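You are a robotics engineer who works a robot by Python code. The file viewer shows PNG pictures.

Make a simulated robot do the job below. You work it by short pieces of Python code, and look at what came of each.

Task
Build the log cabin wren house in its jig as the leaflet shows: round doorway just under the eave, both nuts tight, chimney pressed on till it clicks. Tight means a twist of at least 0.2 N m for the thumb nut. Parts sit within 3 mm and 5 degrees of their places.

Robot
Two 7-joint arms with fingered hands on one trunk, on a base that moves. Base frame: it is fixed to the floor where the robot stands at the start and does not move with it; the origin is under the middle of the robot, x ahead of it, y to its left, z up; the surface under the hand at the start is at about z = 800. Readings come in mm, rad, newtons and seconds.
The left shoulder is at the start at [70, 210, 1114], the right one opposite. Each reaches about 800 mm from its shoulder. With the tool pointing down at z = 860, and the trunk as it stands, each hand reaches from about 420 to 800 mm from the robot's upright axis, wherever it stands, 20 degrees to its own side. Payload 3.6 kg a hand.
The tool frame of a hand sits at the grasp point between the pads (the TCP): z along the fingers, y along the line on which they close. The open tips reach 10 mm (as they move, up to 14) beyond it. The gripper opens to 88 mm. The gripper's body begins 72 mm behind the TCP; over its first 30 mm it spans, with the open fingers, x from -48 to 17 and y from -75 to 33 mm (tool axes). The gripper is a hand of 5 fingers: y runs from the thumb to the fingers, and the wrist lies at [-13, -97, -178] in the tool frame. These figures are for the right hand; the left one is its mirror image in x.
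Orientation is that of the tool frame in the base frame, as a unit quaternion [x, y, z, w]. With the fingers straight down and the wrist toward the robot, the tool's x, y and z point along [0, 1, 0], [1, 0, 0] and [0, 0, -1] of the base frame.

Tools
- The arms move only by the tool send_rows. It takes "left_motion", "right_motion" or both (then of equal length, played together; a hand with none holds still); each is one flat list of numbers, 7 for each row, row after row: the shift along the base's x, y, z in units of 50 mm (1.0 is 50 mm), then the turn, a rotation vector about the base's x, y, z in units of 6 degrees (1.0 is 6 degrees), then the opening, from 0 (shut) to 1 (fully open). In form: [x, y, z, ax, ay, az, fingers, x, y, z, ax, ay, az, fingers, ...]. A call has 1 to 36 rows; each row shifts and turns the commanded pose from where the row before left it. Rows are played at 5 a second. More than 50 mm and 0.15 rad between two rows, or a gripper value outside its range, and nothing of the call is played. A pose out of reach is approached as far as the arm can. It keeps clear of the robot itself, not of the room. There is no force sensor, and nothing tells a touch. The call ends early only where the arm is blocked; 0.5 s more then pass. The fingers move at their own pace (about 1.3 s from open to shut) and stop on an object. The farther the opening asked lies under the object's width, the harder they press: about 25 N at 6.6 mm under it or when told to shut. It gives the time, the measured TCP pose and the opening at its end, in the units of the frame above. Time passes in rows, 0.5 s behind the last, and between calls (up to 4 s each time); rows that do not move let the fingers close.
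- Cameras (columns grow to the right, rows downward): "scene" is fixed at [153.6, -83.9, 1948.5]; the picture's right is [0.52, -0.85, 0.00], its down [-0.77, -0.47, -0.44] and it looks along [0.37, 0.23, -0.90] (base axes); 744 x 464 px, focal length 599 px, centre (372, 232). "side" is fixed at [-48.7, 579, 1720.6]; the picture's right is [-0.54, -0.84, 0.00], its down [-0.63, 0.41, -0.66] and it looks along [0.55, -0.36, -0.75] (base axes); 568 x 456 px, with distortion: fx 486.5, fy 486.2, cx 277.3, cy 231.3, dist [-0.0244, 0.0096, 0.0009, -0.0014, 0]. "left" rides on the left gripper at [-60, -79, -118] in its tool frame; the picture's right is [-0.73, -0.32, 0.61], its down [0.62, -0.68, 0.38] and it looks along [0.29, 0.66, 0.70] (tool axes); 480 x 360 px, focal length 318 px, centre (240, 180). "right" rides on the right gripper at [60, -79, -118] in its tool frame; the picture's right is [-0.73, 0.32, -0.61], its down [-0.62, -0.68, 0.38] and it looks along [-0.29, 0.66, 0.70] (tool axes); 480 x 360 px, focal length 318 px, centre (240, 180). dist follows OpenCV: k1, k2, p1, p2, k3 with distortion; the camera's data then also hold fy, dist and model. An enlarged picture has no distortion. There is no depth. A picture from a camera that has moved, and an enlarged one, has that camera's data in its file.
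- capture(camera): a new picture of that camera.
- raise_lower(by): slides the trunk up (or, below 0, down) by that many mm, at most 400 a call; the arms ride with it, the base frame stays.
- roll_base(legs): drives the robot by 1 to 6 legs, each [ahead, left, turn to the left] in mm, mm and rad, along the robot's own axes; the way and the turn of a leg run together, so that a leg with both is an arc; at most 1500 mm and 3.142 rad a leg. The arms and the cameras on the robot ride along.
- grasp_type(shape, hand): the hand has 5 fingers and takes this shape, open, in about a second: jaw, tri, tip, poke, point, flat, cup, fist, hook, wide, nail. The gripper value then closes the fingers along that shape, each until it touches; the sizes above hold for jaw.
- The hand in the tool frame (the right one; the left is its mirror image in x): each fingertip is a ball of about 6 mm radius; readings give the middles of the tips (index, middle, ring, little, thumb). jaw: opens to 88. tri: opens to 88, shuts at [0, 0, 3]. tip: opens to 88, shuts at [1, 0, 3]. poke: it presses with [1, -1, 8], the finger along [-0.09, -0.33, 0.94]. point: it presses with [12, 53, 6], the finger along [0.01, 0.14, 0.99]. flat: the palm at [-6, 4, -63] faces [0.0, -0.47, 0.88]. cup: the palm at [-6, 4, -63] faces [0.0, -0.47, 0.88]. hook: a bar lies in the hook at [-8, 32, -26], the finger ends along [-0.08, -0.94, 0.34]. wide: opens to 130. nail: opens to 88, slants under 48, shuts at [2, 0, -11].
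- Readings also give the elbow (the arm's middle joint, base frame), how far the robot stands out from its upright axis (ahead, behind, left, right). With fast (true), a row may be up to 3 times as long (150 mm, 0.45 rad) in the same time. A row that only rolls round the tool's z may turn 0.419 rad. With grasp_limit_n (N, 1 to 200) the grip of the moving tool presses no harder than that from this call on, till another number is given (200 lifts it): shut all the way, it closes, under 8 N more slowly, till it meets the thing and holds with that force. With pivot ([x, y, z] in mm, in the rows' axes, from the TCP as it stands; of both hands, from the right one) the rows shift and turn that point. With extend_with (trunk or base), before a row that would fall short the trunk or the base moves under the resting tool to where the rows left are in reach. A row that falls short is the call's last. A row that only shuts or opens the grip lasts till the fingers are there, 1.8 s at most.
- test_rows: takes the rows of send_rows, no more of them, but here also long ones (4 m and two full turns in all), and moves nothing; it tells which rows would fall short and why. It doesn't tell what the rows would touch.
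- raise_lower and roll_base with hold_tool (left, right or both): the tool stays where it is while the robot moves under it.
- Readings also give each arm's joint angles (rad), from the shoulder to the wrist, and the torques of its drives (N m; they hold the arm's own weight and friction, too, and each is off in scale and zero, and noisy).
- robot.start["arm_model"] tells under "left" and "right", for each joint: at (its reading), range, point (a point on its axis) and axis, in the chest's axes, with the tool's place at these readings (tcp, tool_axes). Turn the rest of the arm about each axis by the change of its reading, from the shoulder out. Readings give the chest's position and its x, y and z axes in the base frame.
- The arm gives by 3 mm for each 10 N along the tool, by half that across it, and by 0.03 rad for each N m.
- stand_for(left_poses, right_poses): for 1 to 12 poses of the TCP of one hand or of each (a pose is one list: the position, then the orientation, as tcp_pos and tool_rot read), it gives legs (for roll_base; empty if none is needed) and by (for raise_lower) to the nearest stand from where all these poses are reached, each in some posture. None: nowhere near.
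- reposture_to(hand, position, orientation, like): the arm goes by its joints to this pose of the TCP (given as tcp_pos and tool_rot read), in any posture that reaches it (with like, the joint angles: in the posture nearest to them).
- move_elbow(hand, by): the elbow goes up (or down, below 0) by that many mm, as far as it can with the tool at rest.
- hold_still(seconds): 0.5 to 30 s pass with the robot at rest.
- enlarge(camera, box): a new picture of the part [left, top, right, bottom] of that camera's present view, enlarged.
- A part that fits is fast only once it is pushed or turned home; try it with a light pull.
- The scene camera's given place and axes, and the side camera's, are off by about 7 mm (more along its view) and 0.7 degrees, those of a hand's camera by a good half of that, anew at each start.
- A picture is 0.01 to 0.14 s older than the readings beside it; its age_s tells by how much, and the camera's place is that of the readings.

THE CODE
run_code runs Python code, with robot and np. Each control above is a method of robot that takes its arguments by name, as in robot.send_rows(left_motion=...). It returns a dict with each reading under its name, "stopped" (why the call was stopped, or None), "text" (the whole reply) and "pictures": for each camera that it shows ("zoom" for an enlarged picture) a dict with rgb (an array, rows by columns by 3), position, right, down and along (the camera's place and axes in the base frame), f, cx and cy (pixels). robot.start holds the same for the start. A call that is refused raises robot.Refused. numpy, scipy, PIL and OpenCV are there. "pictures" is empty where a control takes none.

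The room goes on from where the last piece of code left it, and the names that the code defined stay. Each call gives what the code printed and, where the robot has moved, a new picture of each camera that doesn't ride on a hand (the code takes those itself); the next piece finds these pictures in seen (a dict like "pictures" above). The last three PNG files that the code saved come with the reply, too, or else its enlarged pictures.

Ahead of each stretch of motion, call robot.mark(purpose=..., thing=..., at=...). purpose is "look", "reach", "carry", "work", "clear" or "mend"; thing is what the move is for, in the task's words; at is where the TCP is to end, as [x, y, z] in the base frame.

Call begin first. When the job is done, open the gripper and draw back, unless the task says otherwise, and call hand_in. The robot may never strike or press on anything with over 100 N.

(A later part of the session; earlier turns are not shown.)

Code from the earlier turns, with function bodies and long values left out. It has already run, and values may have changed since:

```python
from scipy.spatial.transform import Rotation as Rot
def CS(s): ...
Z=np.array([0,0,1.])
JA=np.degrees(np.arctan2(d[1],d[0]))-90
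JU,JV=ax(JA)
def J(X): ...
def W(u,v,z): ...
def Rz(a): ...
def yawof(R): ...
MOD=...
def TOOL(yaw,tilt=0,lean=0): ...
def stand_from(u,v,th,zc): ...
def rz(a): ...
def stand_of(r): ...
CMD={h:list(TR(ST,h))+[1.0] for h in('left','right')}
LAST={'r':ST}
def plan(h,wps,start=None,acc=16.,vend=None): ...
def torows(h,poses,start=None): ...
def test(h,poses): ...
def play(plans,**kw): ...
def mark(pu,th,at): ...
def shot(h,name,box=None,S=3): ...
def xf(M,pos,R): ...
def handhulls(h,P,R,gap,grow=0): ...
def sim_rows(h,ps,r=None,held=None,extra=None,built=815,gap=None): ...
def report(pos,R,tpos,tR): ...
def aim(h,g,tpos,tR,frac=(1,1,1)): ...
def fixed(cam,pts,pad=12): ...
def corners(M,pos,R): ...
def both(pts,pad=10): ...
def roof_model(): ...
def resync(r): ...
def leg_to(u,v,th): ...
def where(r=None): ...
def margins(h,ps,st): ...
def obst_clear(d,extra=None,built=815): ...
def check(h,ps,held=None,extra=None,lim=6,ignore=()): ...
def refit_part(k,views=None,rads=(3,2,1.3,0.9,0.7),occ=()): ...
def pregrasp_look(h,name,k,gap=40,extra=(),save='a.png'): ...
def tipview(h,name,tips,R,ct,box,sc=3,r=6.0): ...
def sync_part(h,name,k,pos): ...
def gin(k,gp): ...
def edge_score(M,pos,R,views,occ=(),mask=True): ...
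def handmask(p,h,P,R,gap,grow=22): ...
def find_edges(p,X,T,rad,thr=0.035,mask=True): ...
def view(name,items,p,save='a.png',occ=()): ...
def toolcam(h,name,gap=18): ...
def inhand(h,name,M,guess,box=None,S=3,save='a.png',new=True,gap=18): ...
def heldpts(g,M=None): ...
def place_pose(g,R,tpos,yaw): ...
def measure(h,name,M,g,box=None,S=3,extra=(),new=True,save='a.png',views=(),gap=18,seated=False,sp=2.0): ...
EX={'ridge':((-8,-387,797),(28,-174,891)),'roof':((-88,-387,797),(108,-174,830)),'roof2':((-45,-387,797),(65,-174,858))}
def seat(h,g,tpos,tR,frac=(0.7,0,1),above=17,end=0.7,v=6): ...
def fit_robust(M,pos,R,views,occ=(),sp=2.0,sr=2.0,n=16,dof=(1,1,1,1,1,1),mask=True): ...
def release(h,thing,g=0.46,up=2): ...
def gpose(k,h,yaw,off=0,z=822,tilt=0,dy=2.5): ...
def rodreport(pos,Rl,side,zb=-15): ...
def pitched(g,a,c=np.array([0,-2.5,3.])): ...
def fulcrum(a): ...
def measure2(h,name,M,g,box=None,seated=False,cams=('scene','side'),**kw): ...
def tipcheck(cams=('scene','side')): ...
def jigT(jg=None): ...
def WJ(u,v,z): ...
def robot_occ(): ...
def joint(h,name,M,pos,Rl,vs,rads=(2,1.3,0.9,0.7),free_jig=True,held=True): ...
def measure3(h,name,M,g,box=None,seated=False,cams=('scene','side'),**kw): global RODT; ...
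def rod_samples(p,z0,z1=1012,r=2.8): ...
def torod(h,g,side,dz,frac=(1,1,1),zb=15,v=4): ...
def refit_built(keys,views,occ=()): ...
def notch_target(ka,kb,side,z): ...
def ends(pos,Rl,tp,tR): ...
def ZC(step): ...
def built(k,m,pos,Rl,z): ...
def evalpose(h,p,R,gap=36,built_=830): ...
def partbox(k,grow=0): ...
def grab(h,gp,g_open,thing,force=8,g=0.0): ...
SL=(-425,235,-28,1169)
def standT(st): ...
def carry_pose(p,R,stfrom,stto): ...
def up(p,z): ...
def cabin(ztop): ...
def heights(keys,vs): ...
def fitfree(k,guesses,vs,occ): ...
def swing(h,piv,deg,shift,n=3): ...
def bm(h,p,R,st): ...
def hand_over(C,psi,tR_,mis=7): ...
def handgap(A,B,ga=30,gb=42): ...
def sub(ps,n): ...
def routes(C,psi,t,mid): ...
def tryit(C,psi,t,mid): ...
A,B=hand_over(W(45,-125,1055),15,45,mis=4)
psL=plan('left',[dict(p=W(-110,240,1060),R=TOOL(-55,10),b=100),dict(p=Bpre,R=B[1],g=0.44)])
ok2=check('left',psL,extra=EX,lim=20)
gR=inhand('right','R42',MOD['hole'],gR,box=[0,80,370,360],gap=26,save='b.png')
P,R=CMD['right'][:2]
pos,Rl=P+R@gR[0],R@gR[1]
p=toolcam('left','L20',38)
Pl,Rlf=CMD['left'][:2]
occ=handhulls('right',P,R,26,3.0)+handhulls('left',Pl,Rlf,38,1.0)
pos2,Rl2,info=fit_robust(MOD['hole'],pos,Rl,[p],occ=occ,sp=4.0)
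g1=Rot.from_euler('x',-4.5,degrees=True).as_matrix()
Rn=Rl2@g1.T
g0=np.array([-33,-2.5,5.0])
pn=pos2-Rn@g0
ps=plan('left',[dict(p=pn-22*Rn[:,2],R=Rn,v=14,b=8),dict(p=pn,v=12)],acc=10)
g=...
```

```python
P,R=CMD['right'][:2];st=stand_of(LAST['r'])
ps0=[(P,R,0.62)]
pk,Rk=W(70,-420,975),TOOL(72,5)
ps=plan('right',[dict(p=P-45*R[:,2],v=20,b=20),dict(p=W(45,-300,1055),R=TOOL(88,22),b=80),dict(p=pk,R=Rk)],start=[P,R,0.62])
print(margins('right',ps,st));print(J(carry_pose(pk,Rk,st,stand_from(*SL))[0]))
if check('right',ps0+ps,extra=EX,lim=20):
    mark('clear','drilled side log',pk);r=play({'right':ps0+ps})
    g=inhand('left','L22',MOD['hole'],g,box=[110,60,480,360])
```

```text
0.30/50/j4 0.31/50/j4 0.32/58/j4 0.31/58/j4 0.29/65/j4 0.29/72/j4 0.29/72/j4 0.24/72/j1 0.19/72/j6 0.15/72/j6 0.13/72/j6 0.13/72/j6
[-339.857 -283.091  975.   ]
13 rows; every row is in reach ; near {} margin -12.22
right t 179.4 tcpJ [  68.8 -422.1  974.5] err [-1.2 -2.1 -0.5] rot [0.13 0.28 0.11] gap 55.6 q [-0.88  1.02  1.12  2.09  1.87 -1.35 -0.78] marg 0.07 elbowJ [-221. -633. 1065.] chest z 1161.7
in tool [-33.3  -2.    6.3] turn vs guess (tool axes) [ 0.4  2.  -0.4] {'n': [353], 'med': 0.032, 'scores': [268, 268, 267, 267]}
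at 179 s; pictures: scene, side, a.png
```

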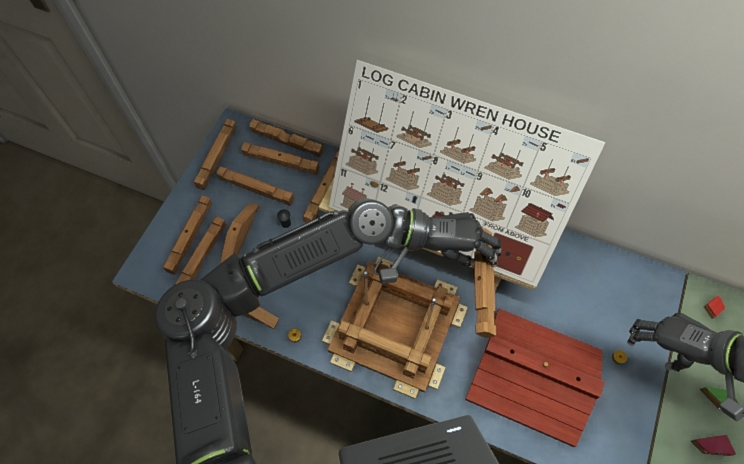

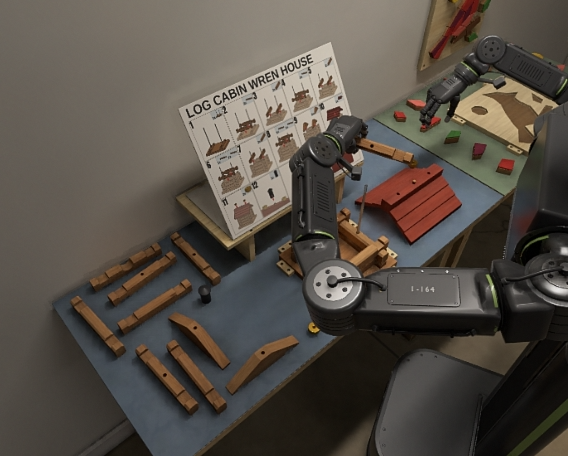

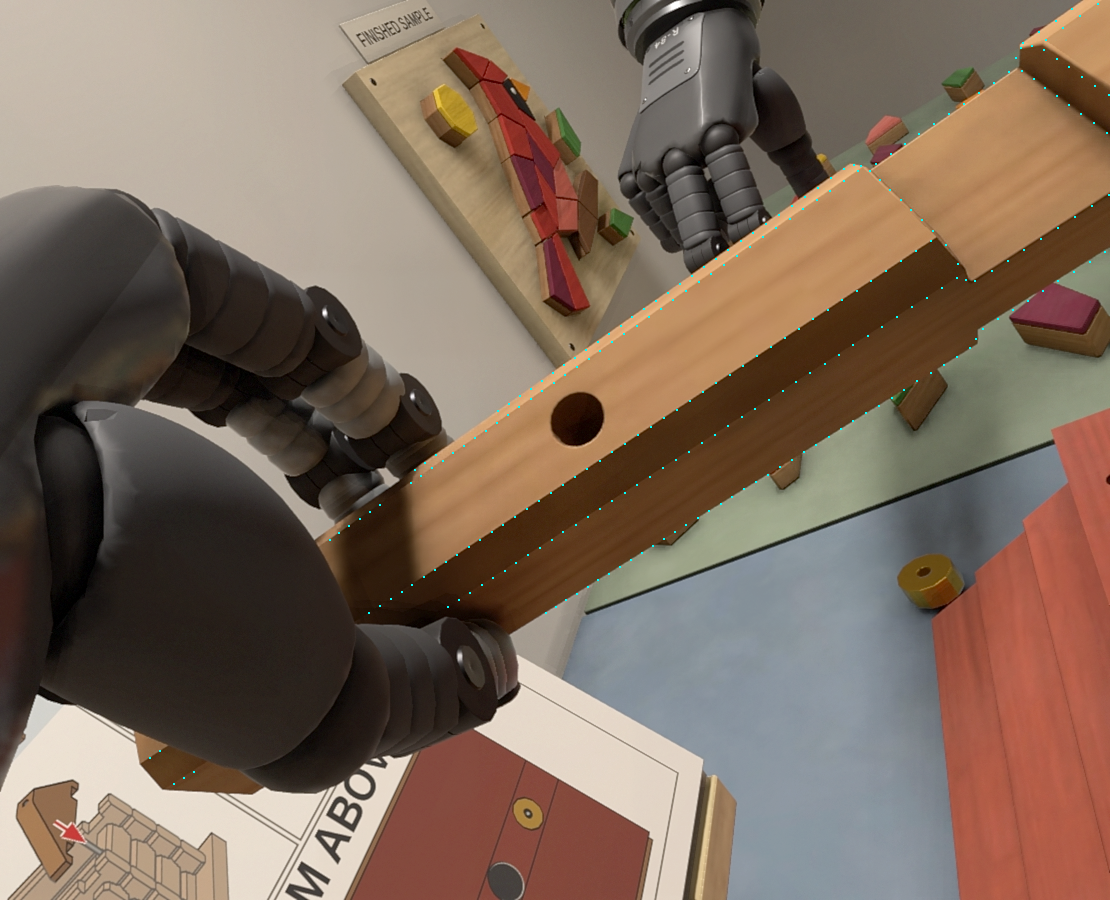

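```python
h='left'
g=(g[0],g[1]@Rot.from_euler('x',180,degrees=True).as_matrix())
p,R=torod(h,g,'R',18)
print(J(p).round(1),np.degrees(Rot.from_matrix(TOOL(-90).T@R).as_rotvec()).round(1))
P=CMD[h][0]
ps=plan(h,[dict(p=p+[0,0,14],R=R,b=12),dict(p=p,v=10)],acc=12)
if check(h,ps,held=heldpts(g),extra=EX,lim=12):
    mark('carry','drilled side log',p+[0,0,ZC(5)-15-1013.7-18]);r=play({h:ps})
    pos,Rl,g=measure3(h,'L23',MOD['hole'],g)
    rodreport(pos,Rl,'R')
```

```text
[  33.   -62.1 1050.6] [ 3.9 -3.8 -1.3]
11 rows; every row is in reach ; near {'rodR': (39, 'fing'), 'rodR_log': (18, 'log')} margin 0.22
left t 182.1 tcpJ [  35.3  -64.  1048.5] err [ 2.3 -1.9 -2.1] rot [0.18 0.4  0.01] gap 16.1 q [ 1.8   0.23 -1.66  1.45  2.26 -1.21 -0.84] marg 0.21 elbowJ [-171.  201. 1224.] chest z 1161.3
locate L23 shiftJ [-1.4  0.3 -0.1] rot cam [-0.1  -0.04  0.01] n [1049, 85] screws 3 med 0.13
in tool [-33.8  -2.    7.5] turn [ 0.2  2.2 -0.2] {'n': [370], 'med': 0.029, 'scores': [279, 279, 279, 279]} | tcp in map vs cmd [ 1.3 -1.3 -1.8]
  joint: plate [-0.71  0.7  -0.12] cam rot [-0.09 -0.02  0.08] 0log:279/0.03 0jig:505/0.11 0rod:85/0.11 1log:374/0.13 1jig:882/0.16 1rod:89/0.14 2log:272/0.07
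  joint moves log by [-1.2  0.9  1.7]
hole mouth off rod tip [ 0.4 -0.2 16.6] hole axis lean u,v (deg) [-1.9 -0.3] yaw -0.3
at 182 s; pictures: scene, side, a.png, b.png
```

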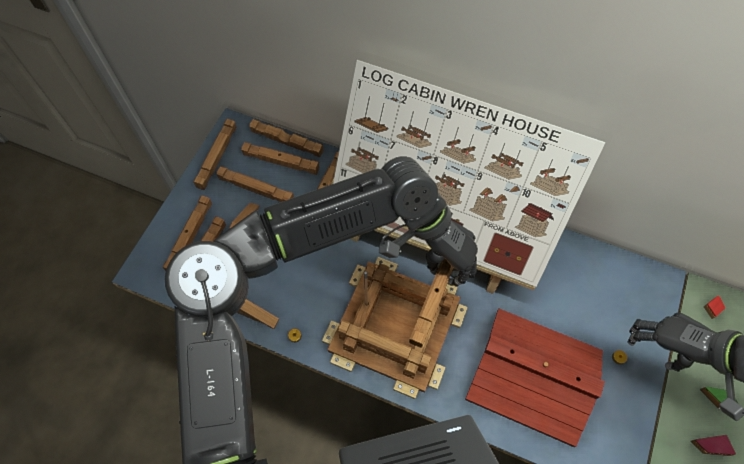

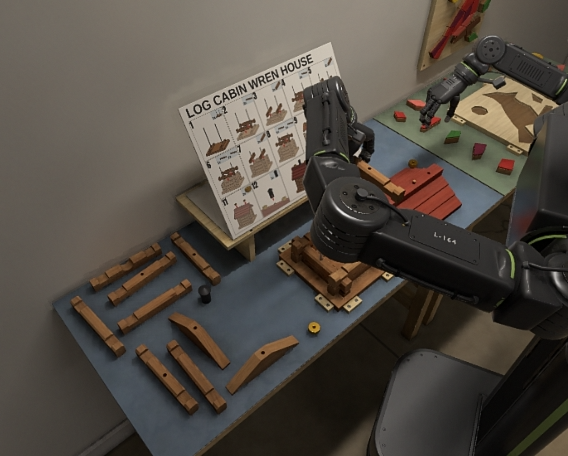

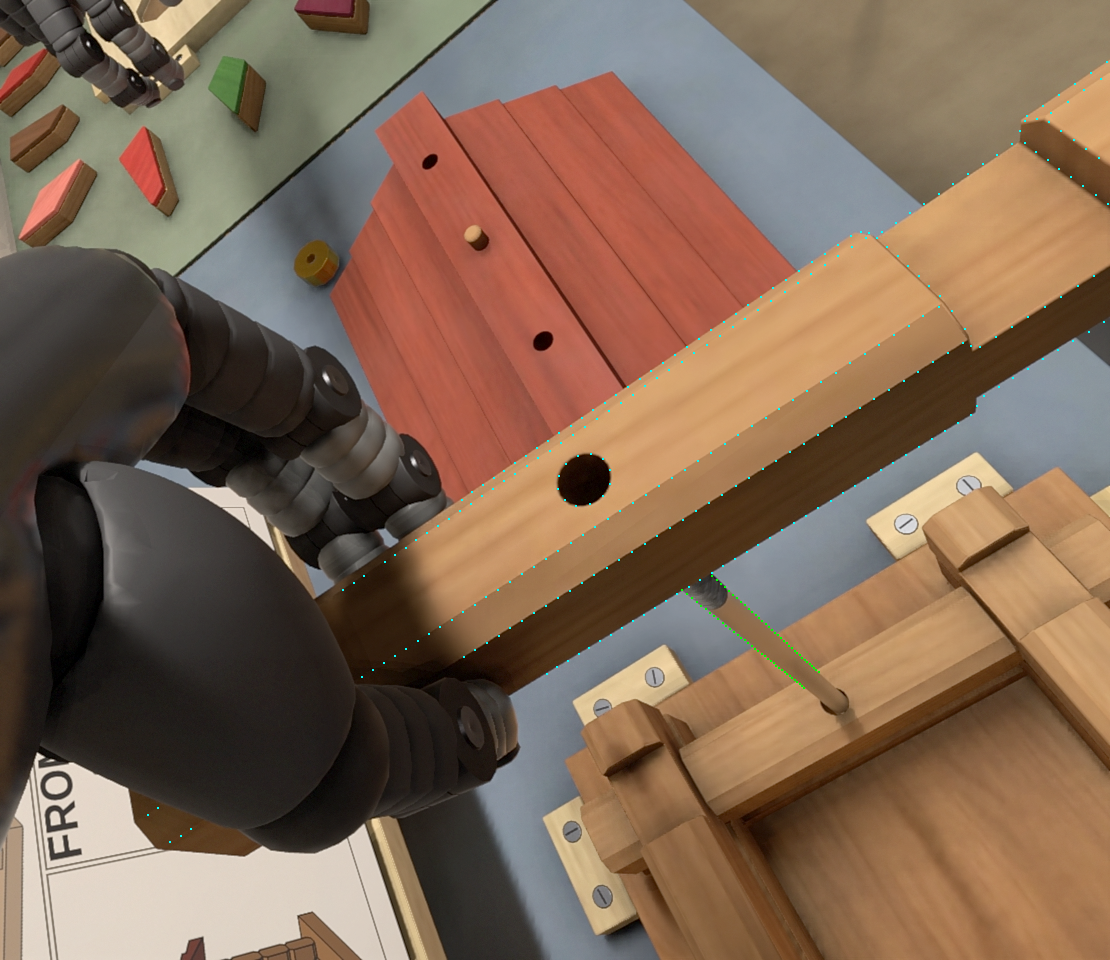

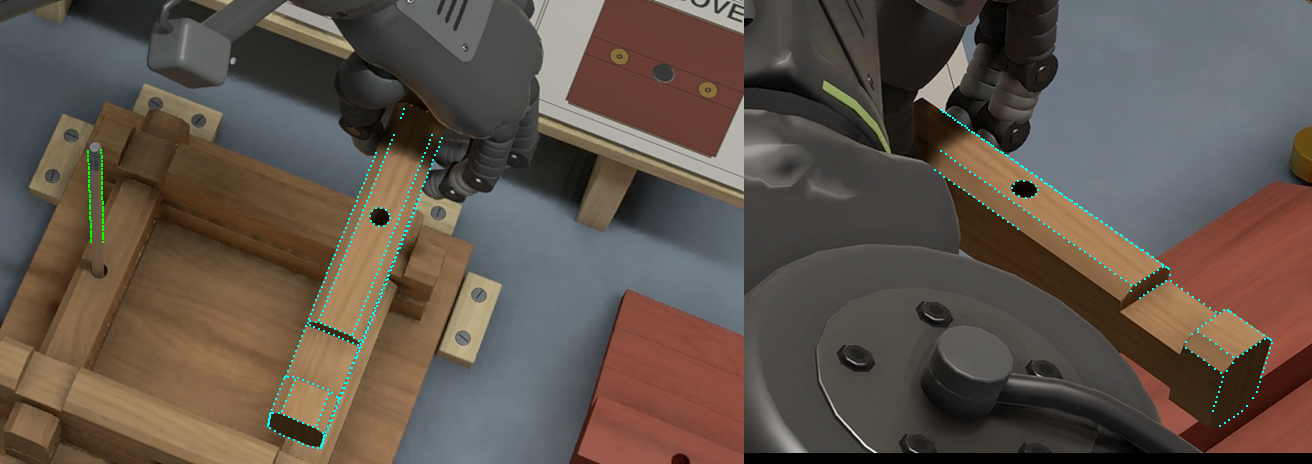

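```python
p,R=torod(h,g,'R',3.5,frac=(1,0.8,1))
print((Rz(JA).T@(p-CMD[h][0])).round(1))
ps=plan(h,[dict(p=p+[0,0,6],R=R,v=5),dict(p=p,v=4)],acc=5)
r=play({h:ps})
pos,Rl,g=measure3(h,'L24',MOD['hole'],g)
rodreport(pos,Rl,'R')
```

```text
[  0.1   0.4 -14. ]
left t 183.5 tcpJ [  34.5  -65.4 1033.9] err [ 1.1 -3.3 -2.7] rot [0.03 0.17 0.05] gap 16.1 q [ 1.76  0.22 -1.66  1.44  2.26 -1.2  -0.84] marg 0.21 elbowJ [-172.  203. 1219.] chest z 1161.3
locate L24 shiftJ [-1.7 -0.   0.4] rot cam [-0.07  0.03  0.02] n [1039, 75] screws 3 med 0.12
in tool [-33.1  -1.6   7.2] turn [-0.3  0.4 -0.4] {'n': [371], 'med': 0.029, 'scores': [282, 282, 282, 282]} | tcp in map vs cmd [-0.1 -0.8 -2.6]
  joint: plate [-0.62  0.7  -0.12] cam rot [-0.03  0.09  0.08] 0log:278/0.03 0jig:506/0.10 0rod:77/0.14 1log:373/0.11 1jig:903/0.16 1rod:90/0.20 2log:289/0.07
  joint moves log by [-1.   0.9  1.6]
hole mouth off rod tip [-0.5 -0.3  2.8] hole axis lean u,v (deg) [-0.5  0.2] yaw 0.1
at 184 s; pictures: scene, side, a.png, b.png
```

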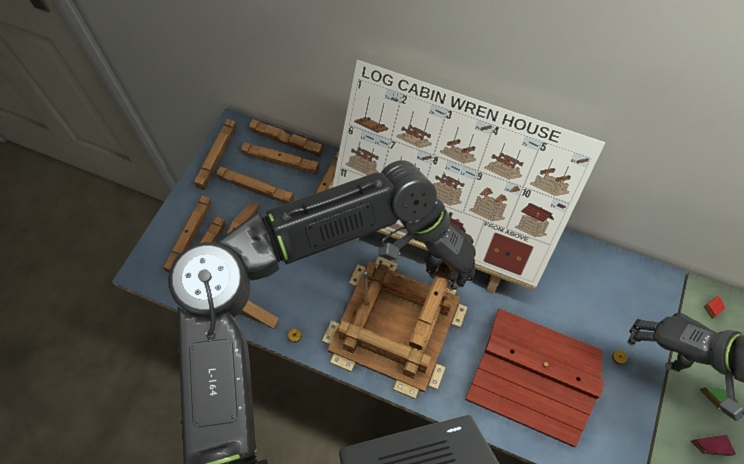

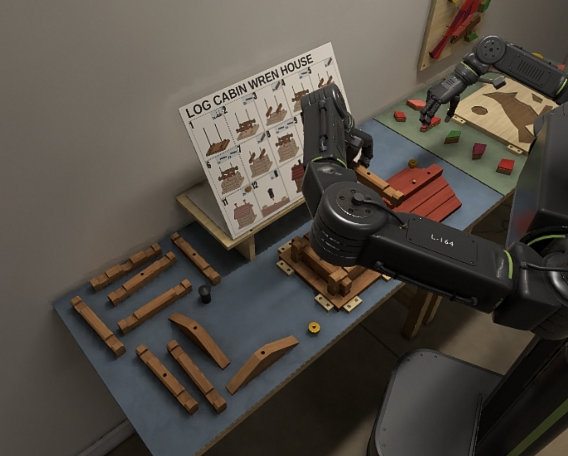

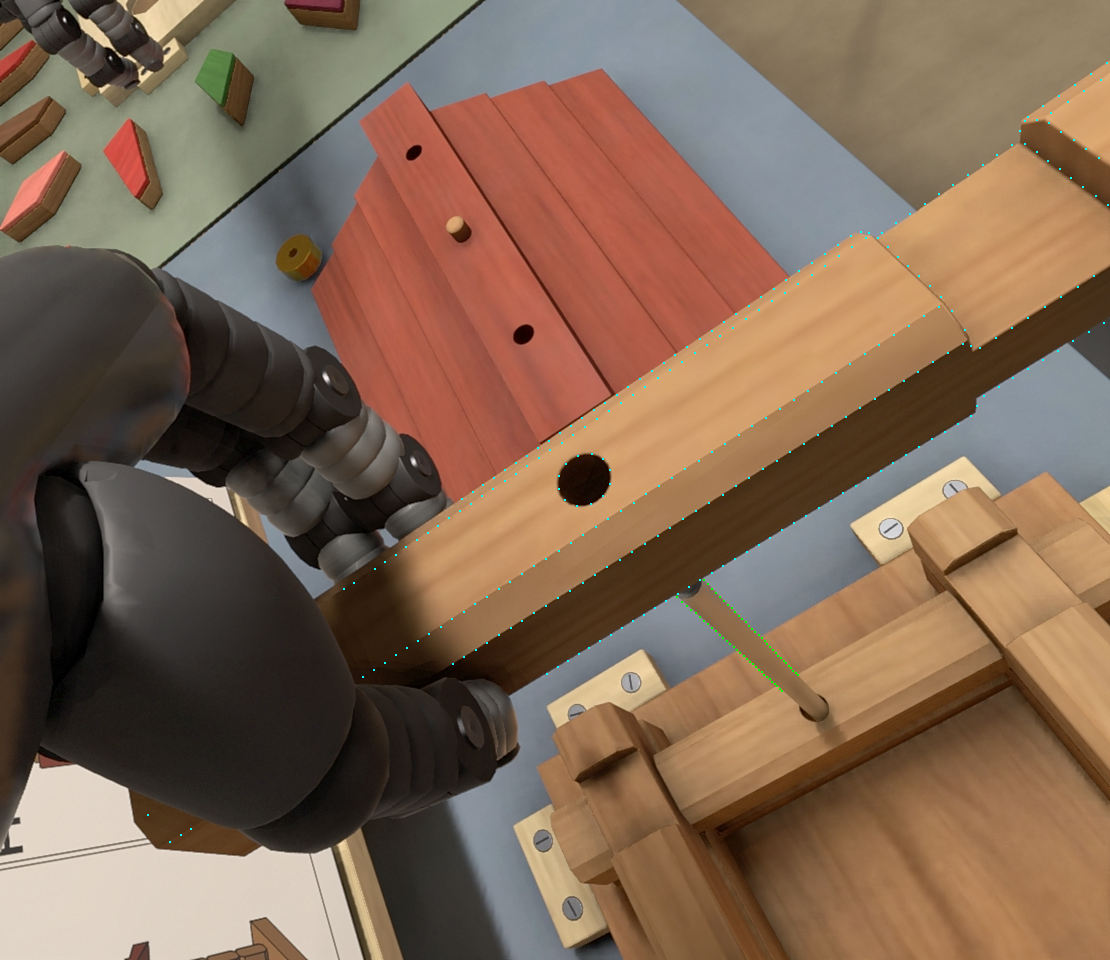

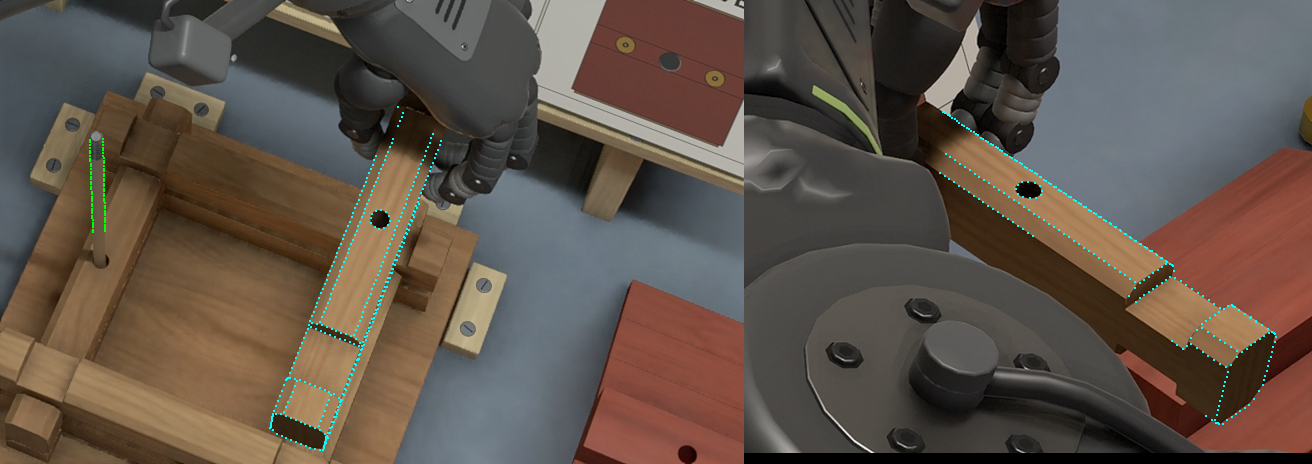

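```python
p,R=torod(h,g,'R',1.5,frac=(0,0,0))
ps=[(p,R,0.0)]+plan(h,[dict(p=p-[0,0,6],v=3)],start=[p,R,0.0],acc=5)
r=play({h:ps})
pos,Rl,g=measure3(h,'L25',MOD['hole'],g)
rodreport(pos,Rl,'R')
```

```text
left t 184.7 tcpJ [  36.6  -63.6 1029.1] err [ 3.5 -1.9  0.6] rot [0.03 0.17 0.05] gap 16.1 q [ 1.75  0.22 -1.66  1.44  2.25 -1.2  -0.85] marg 0.21 elbowJ [-169.  204. 1213.] chest z 1161.3
locate L25 shiftJ [-1.2  0.4 -0.7] rot cam [-0.09 -0.05  0.01] n [1032, 71] screws 3 med 0.11
in tool [-33.4  -1.8   7.3] turn [-0.   0.3 -0.2] {'n': [371], 'med': 0.029, 'scores': [281, 281, 281, 281]} | tcp in map vs cmd [ 1.7 -1.2 -0.8]
  joint: plate [-0.71  0.72 -0.12] cam rot [-0.04 -0.03  0.07] 0log:279/0.03 0jig:505/0.10 0rod:71/0.14 1log:373/0.11 1jig:939/0.17 1rod:90/0.20 2log:283/0.09
  joint moves log by [-1.2  1.1  1.7]
hole mouth off rod tip [ 0.9  0.  -3.5] hole axis lean u,v (deg) [-0.5  0.2] yaw 0.1
at 185 s; pictures: scene, side, a.png, b.png
```

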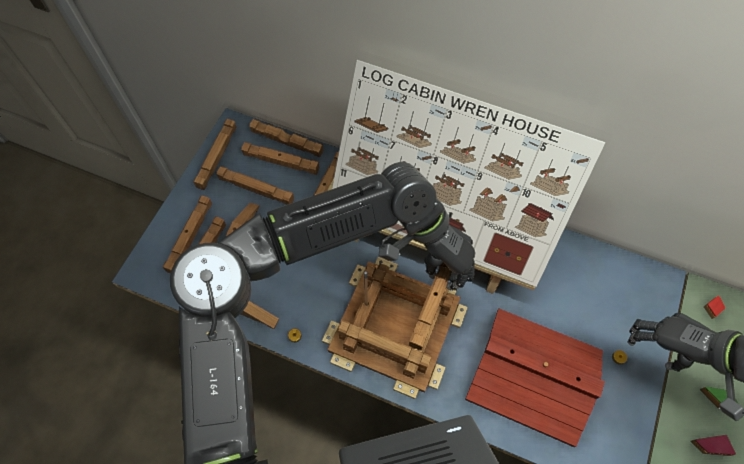

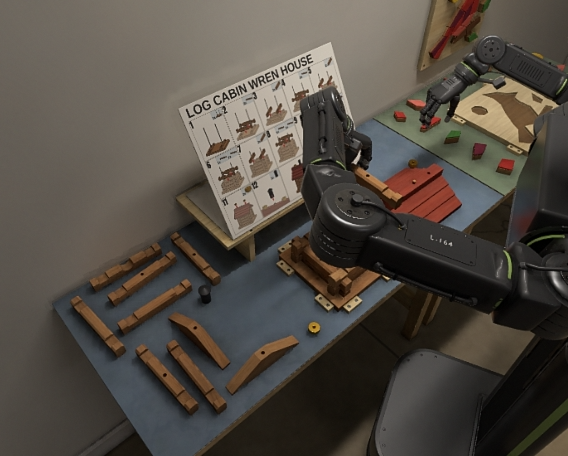

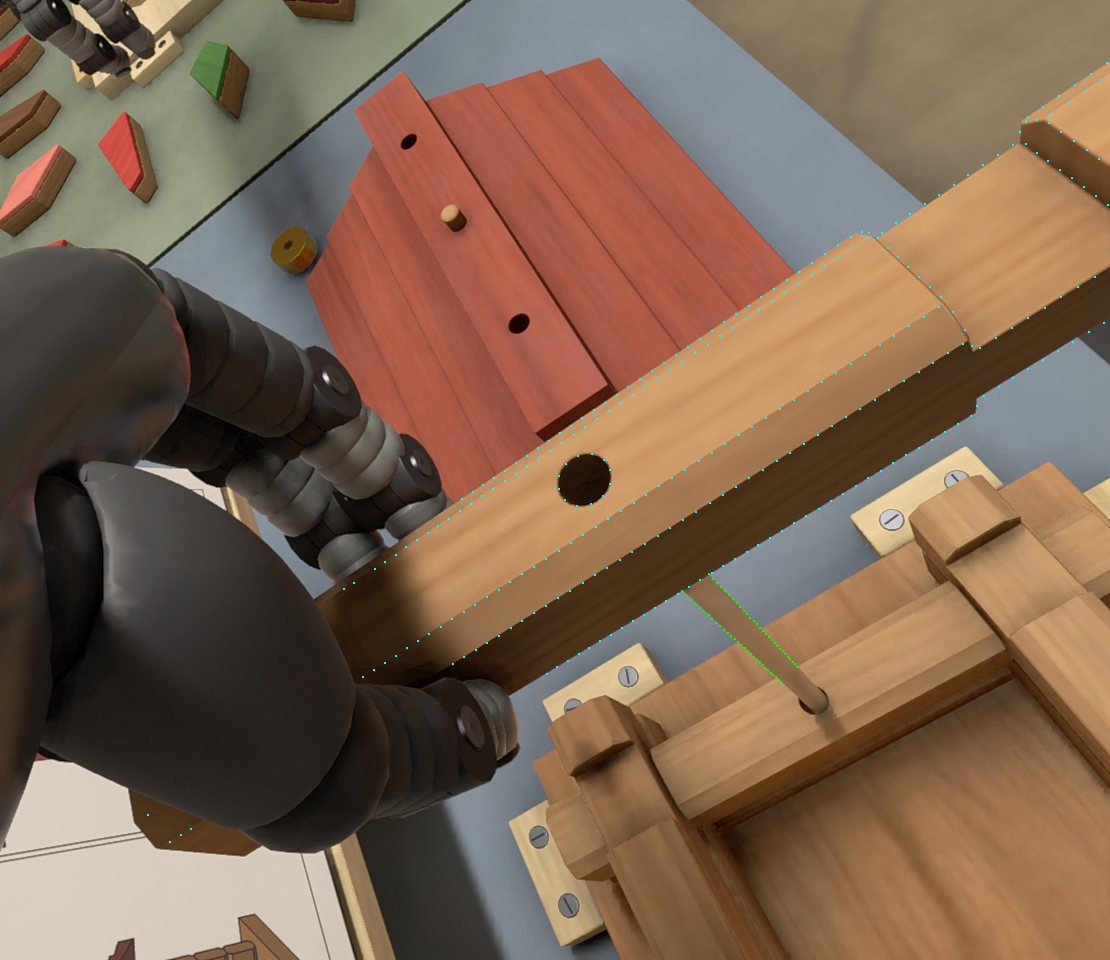

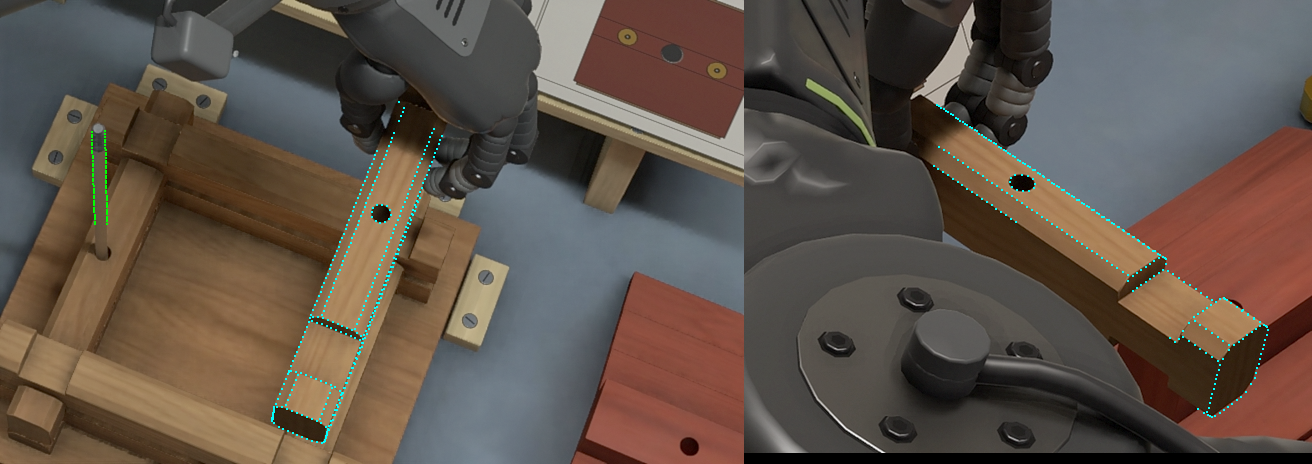

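```python
def slide(h,g,side,z,above=17,v=20,lim=6,zb=15):
    P=CMD[h][0];p,R=torod(h,g,side,z+above-zb-1013.7,frac=(0.5,0.5,1),zb=zb)
    ps=plan(h,[dict(p=up(p,P[2]-30),v=9),dict(p=p,R=R,v=v)],acc=6)
    c,m=sim_rows(h,ps+[(p-[0,0,above],R,0.42)]);print({k:v for k,v in c.items() if v[0]<40},m)
    tx=test(h,ps+[(p-[0,0,above],R,0.0)])
    if 'every row' not in tx or min(v[0] for v in c.values())<lim: print(tx);return None
    return play({h:ps})
r=slide(h,g,'R',ZC(5))
if r:
    pos,Rl,g=measure3(h,'L26',MOD['hole'],g,seated=True)
    rodreport(pos,Rl,'R')
    refit_built(['K','M'],[CS('L26')]+cabin(880),occ=xf(MOD['hole'],pos,Rl)['H']+robot_occ()[-0:0])
    tp,tR=notch_target('K','M',-JV,ZC(5));print(J(tp),yawof(tR)-JA)
    ends(pos,Rl,tp,tR)
```

```text
{'rodL': (32, 'cam'), 'rodR': (17, 'palm')} 0.24
left t 187.5 tcpJ [ 34.1 -63.2 894. ] err [ 1.1 -1.4 -1.5] rot [-0.04  0.02  0.23] gap 16.1 q [ 1.52  0.2  -1.8   1.41  2.11 -1.01 -0.96] marg 0.40 elbowJ [-162.  205. 1146.] chest z 1165.7
locate L26 shiftJ [-1.4  0.8  1.5] rot cam [-0.08  0.02 -0.02] n [431, 62] screws 0 med 0.07
in tool [-32.5  -1.5   7. ] turn [ 0.1  0.6 -0.6] {'n': [366], 'med': 0.028, 'scores': [272, 271, 271, 271]} | tcp in map vs cmd [ 0.1  0.2 -1.7]
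  joint: plate [-0.71  0.69 -0.17] cam rot [0.07 0.07 0.11] 0log:269/0.02 0jig:221/0.05 0rod:60/0.10 1log:364/0.11 1jig:761/0.15 1rod:158/0.16 2log:15/0.24 2jig:0/0.00 2rod:43/0.13
  joint moves log by [-1.   0.9  0.4]
hole mouth off rod tip [   0.3    1.1 -138.4] hole axis lean u,v (deg) [-0.8 -0.1] yaw 0.3
   K lies at [ 61.2  -0.8 859.4] yaw 0.03 {'n': [80, 361, 192], 'med': 0.224}
   M lies at [-60.5  -1.2 859.4] yaw 0.31 {'n': [86, 640, 2], 'med': 0.193}
[ -0.343 -61.38  874.4  ] 0.016456881270983104
   notch ends | J[ 61. -61.]: along -0.4 across 2.3 up 16.8 | J[-61. -61.]: along -0.4 across 1.7 up 15.1 | roll 0.1
at 187 s; pictures: scene, side, a.png, b.png
```

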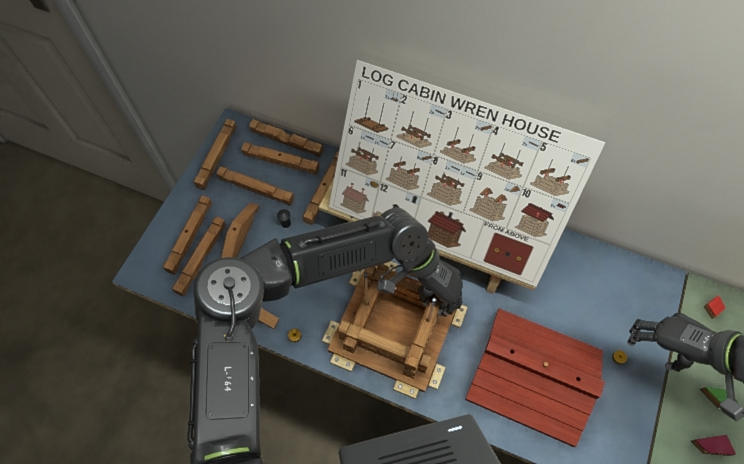

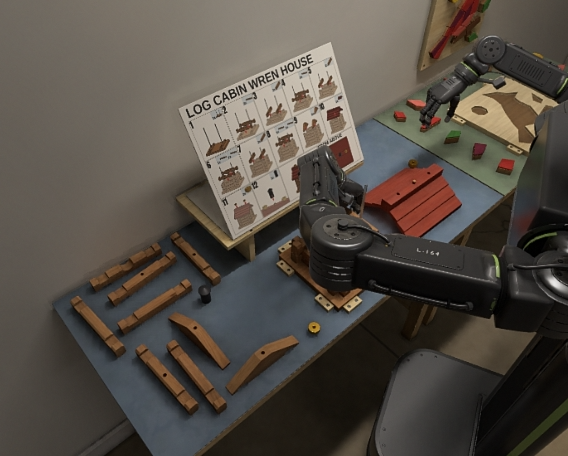

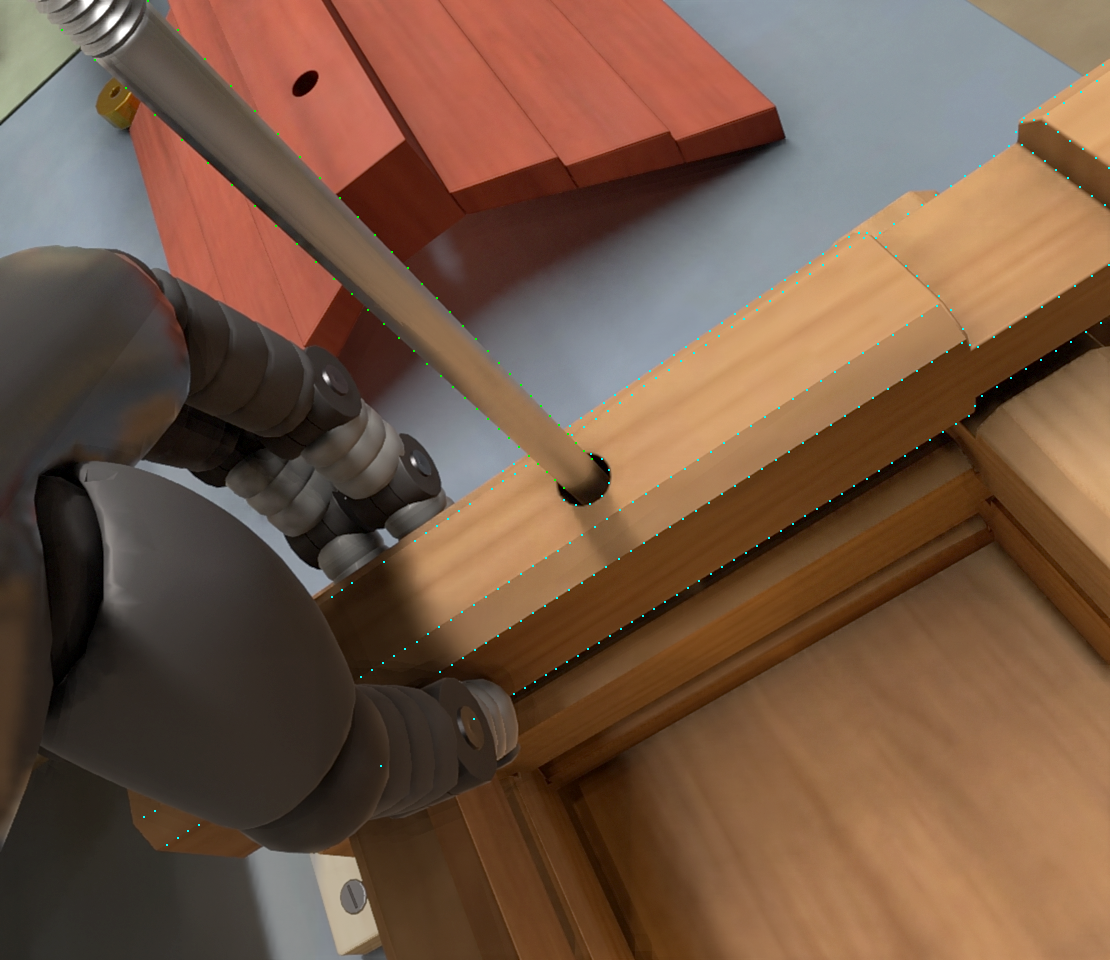

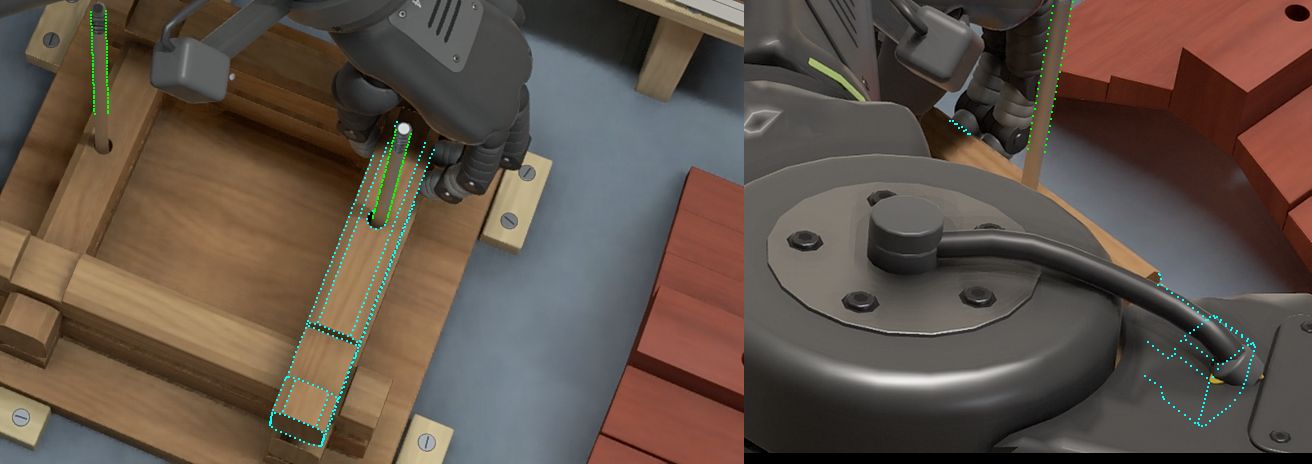

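```python
p,R=aim(h,g,tp+[0,0,10.5]+0.2*JV,tR,frac=(0.5,0.7,0.7))
print((Rz(JA).T@(p-CMD[h][0])).round(1))
r=play({h:plan(h,[dict(p=p+[0,0,3],R=R,v=3),dict(p=p,v=3)],acc=4)})
pos,Rl,g=measure3(h,'L27',MOD['hole'],g,seated=True,cams=('scene',))
ends(pos,Rl,tp,tR)
```

```text
[ 0.5 -1.9 -5.8]
left t 188.6 tcpJ [ 35.4 -66.2 888. ] err [ 2.4 -3.8 -0.3] rot [-0.31  0.06 -0.12] gap 16.1 q [ 1.51  0.18 -1.8   1.38  2.11 -1.02 -0.97] marg 0.39 elbowJ [-159.  197. 1138.] chest z 1165.6
locate L27 shiftJ [-0.8  1.8  0.8] rot cam [-0.1  -0.03  0.01] n [419, 60] screws 0 med 0.06
in tool [-32.9  -1.6   7.2] turn [0.  0.5 0.9] {'n': [362], 'med': 0.024, 'scores': [263, 263, 262, 262]} | tcp in map vs cmd [ 0.9 -1.  -0.2]
  joint: plate [-0.68  0.7  -0.2 ] cam rot [0.01 0.05 0.18] 0log:271/0.05 0jig:208/0.05 0rod:60/0.06 1log:363/0.11 1jig:751/0.09 1rod:162/0.14
  joint moves log by [-1.   0.7 -0.2]
   notch ends | J[ 61. -61.]: along -0.1 across -1.2 up 10.2 | J[-61. -61.]: along -0.1 across 1.3 up 9.5 | roll 0.3
at 189 s; pictures: scene, side, a.png, b.png
```

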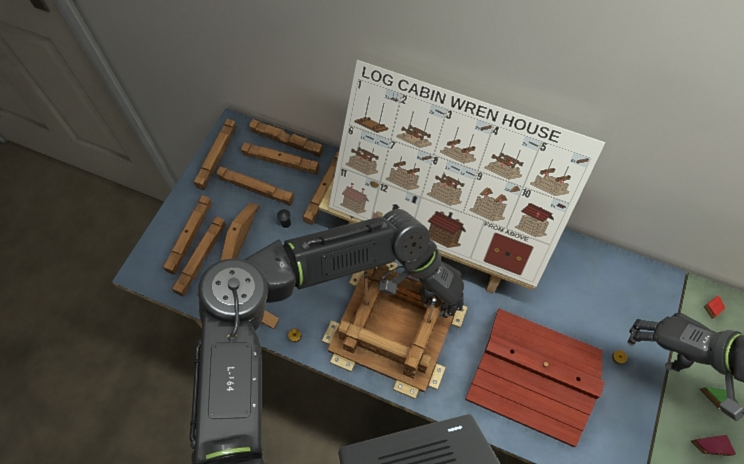

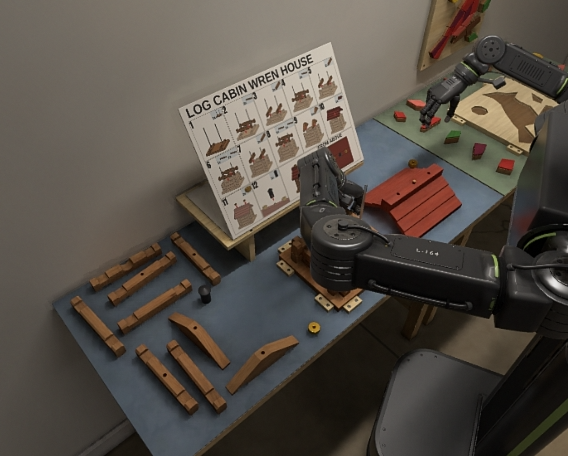

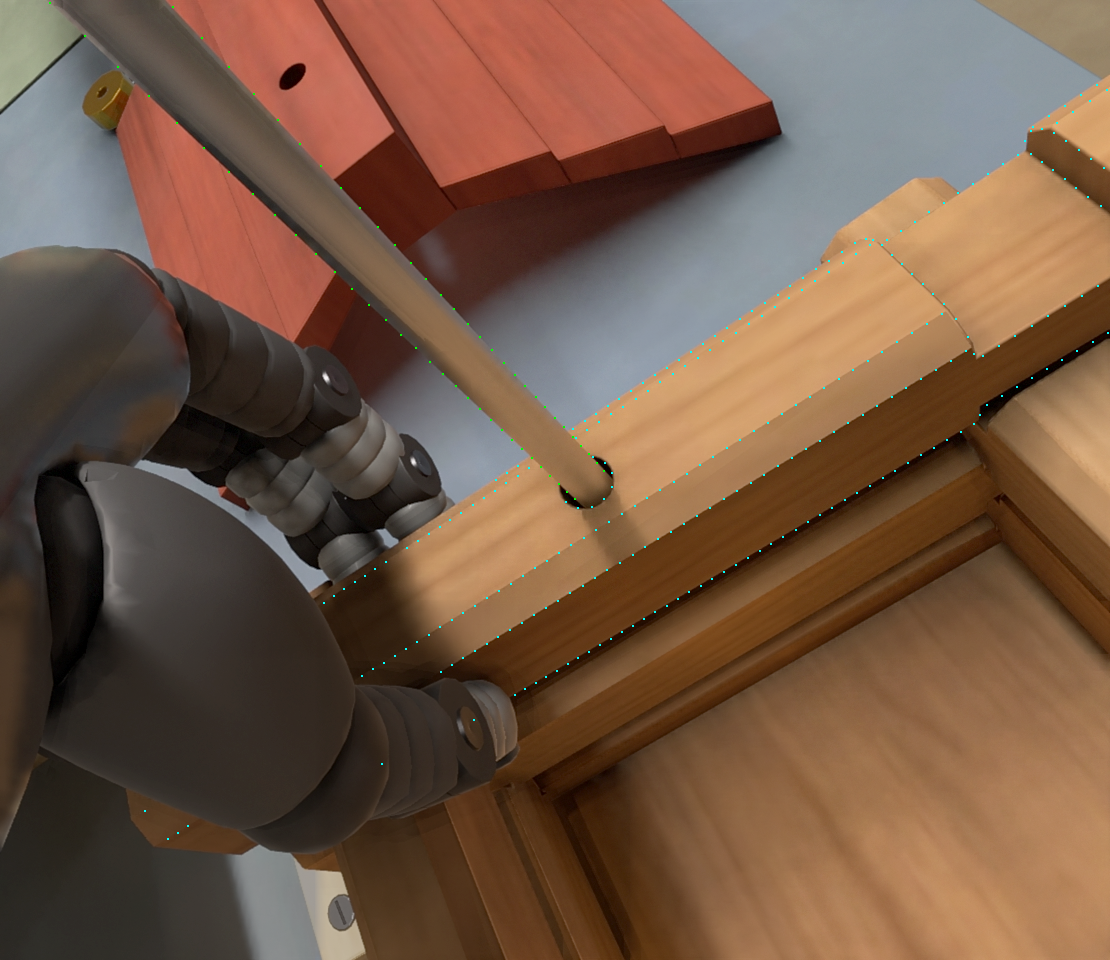

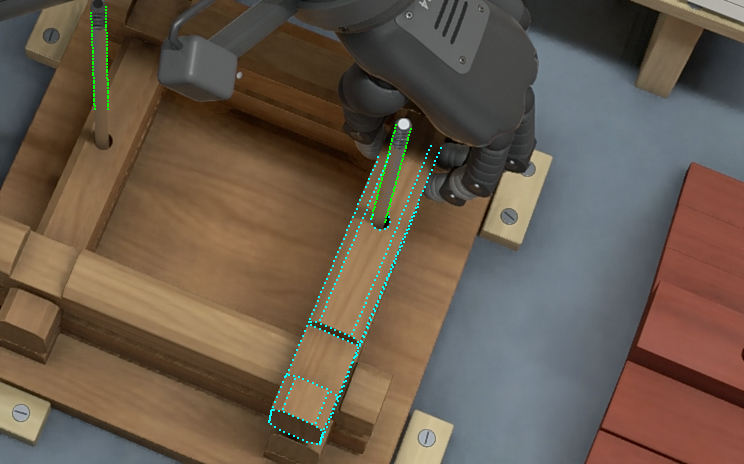

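```python
P,R=CMD[h][:2]
r=play({h:swing(h,P,0.3,0.9*JV-0.2*JU-0.5*Z,n=2)})
pos,Rl,g=measure3(h,'L28',MOD['hole'],g,seated=True,cams=('scene',))
ends(pos,Rl,tp,tR)
```

```text
left t 189.3 tcpJ [ 35.3 -64.8 887.3] err [ 2.3 -3.  -0.4] rot [-0.17 -0.08  0.15] gap 16.1 q [ 1.51  0.19 -1.8   1.39  2.11 -1.02 -0.96] marg 0.40 elbowJ [-164.  199. 1141.] chest z 1165.6
locate L28 shiftJ [-1.2  0.7  0.5] rot cam [-0.05  0.02  0.05] n [419, 59] screws 0 med 0.06
in tool [-32.5  -1.7   7.4] turn [-0.4  0.4 -0.7] {'n': [364], 'med': 0.025, 'scores': [267, 267, 267, 267]} | tcp in map vs cmd [ 0.5 -1.4 -0.6]
  joint: plate [-0.68  0.7  -0.18] cam rot [0.04 0.13 0.21] 0log:273/0.05 0jig:193/0.05 0rod:59/0.07 1log:365/0.09 1jig:749/0.09 1rod:162/0.16
  joint moves log by [-1.   0.8 -0. ]
   notch ends | J[ 61. -61.]: along -0.2 across 0.0 up 9.6 | J[-61. -61.]: along -0.2 across 0.9 up 8.1 | roll 0.4
at 189 s; pictures: scene, side, a.png, b.png
```

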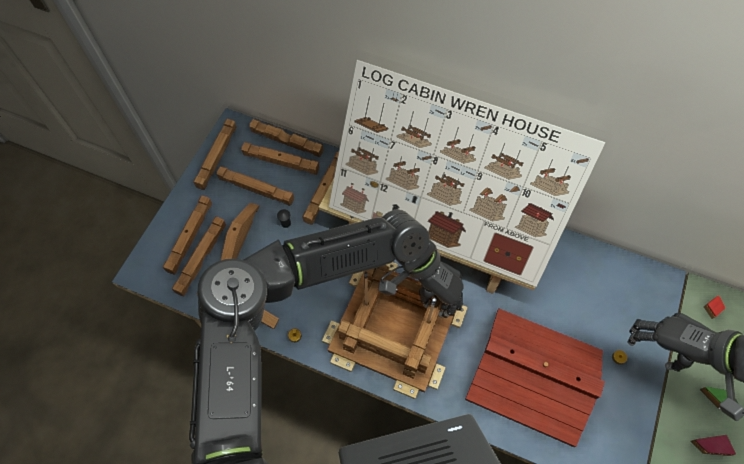

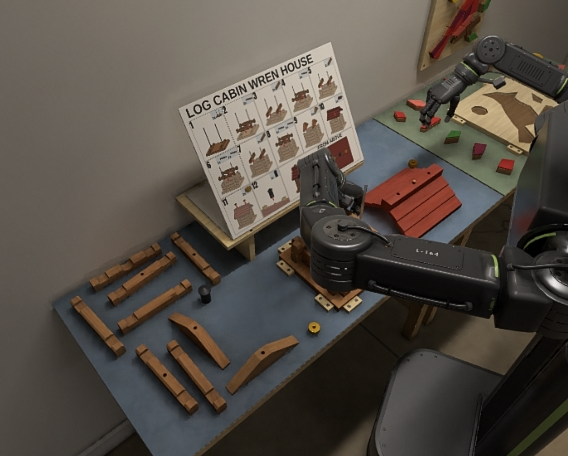

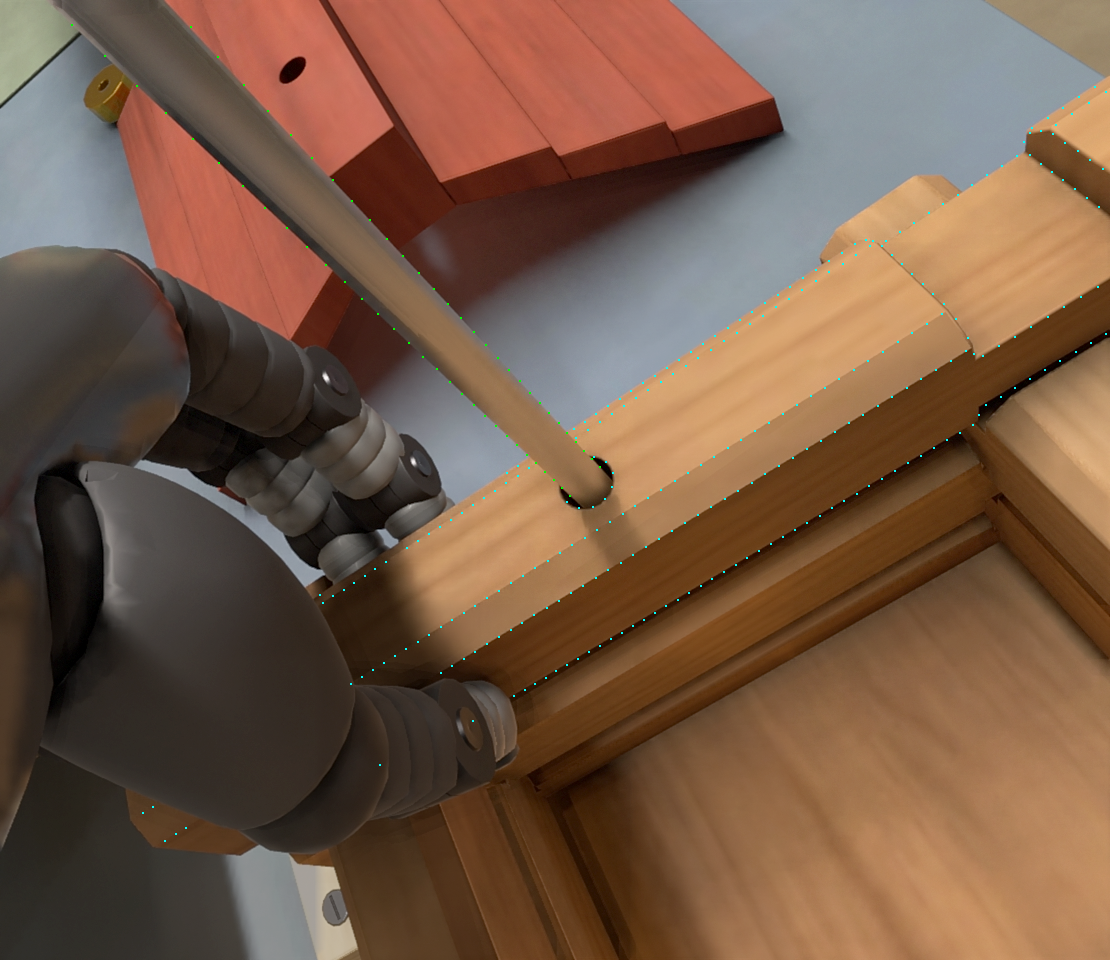

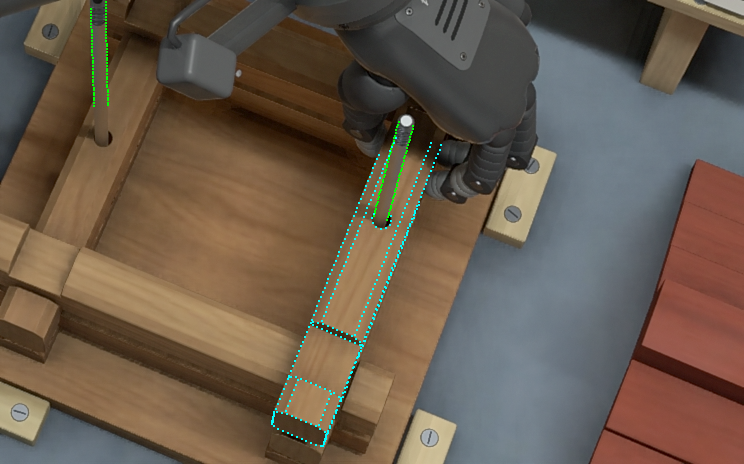

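```python
ps=swing(h,W(55,-61,880),0.35,0*Z,n=1);p,R,_=ps[-1]
ps+=plan(h,[dict(p=p-[0,0,7.5],v=3)],start=[p,R,0.0],acc=4)
r=play({h:ps})
pos,Rl,g=measure3(h,'L29',MOD['hole'],g,seated=True,cams=('scene',))
ends(pos,Rl,tp,tR)
```

```text
left t 190.7 tcpJ [ 34.8 -64.9 880.7] err [ 2.  -2.4  1. ] rot [-0.24  0.14  0.38] gap 16.1 q [ 1.5   0.19 -1.8   1.38  2.1  -1.01 -0.96] marg 0.41 elbowJ [-161.  196. 1137.] chest z 1165.6
locate L29 shiftJ [-1.2  0.8  0.1] rot cam [-0.09 -0.03  0.01] n [377, 58] screws 0 med 0.05
in tool [-32.6  -1.8   7.4] turn [-0.3 -0.7 -0. ] {'n': [348], 'med': 0.018, 'scores': [254, 253, 253, 253]} | tcp in map vs cmd [ 0.8 -0.6  0.9]
  joint: plate [-0.7   0.68 -0.21] cam rot [-0.05  0.08  0.17] 0log:264/0.05 0jig:189/0.05 0rod:58/0.09 1log:366/0.09 1jig:741/0.09 1rod:161/0.13
  joint moves log by [-1.1  0.8  0.2]
   notch ends | J[ 61. -61.]: along -0.2 across 0.6 up 3.0 | J[-61. -61.]: along -0.2 across 0.3 up 2.0 | roll 0.5
at 191 s; pictures: scene, side, a.png, b.png
```

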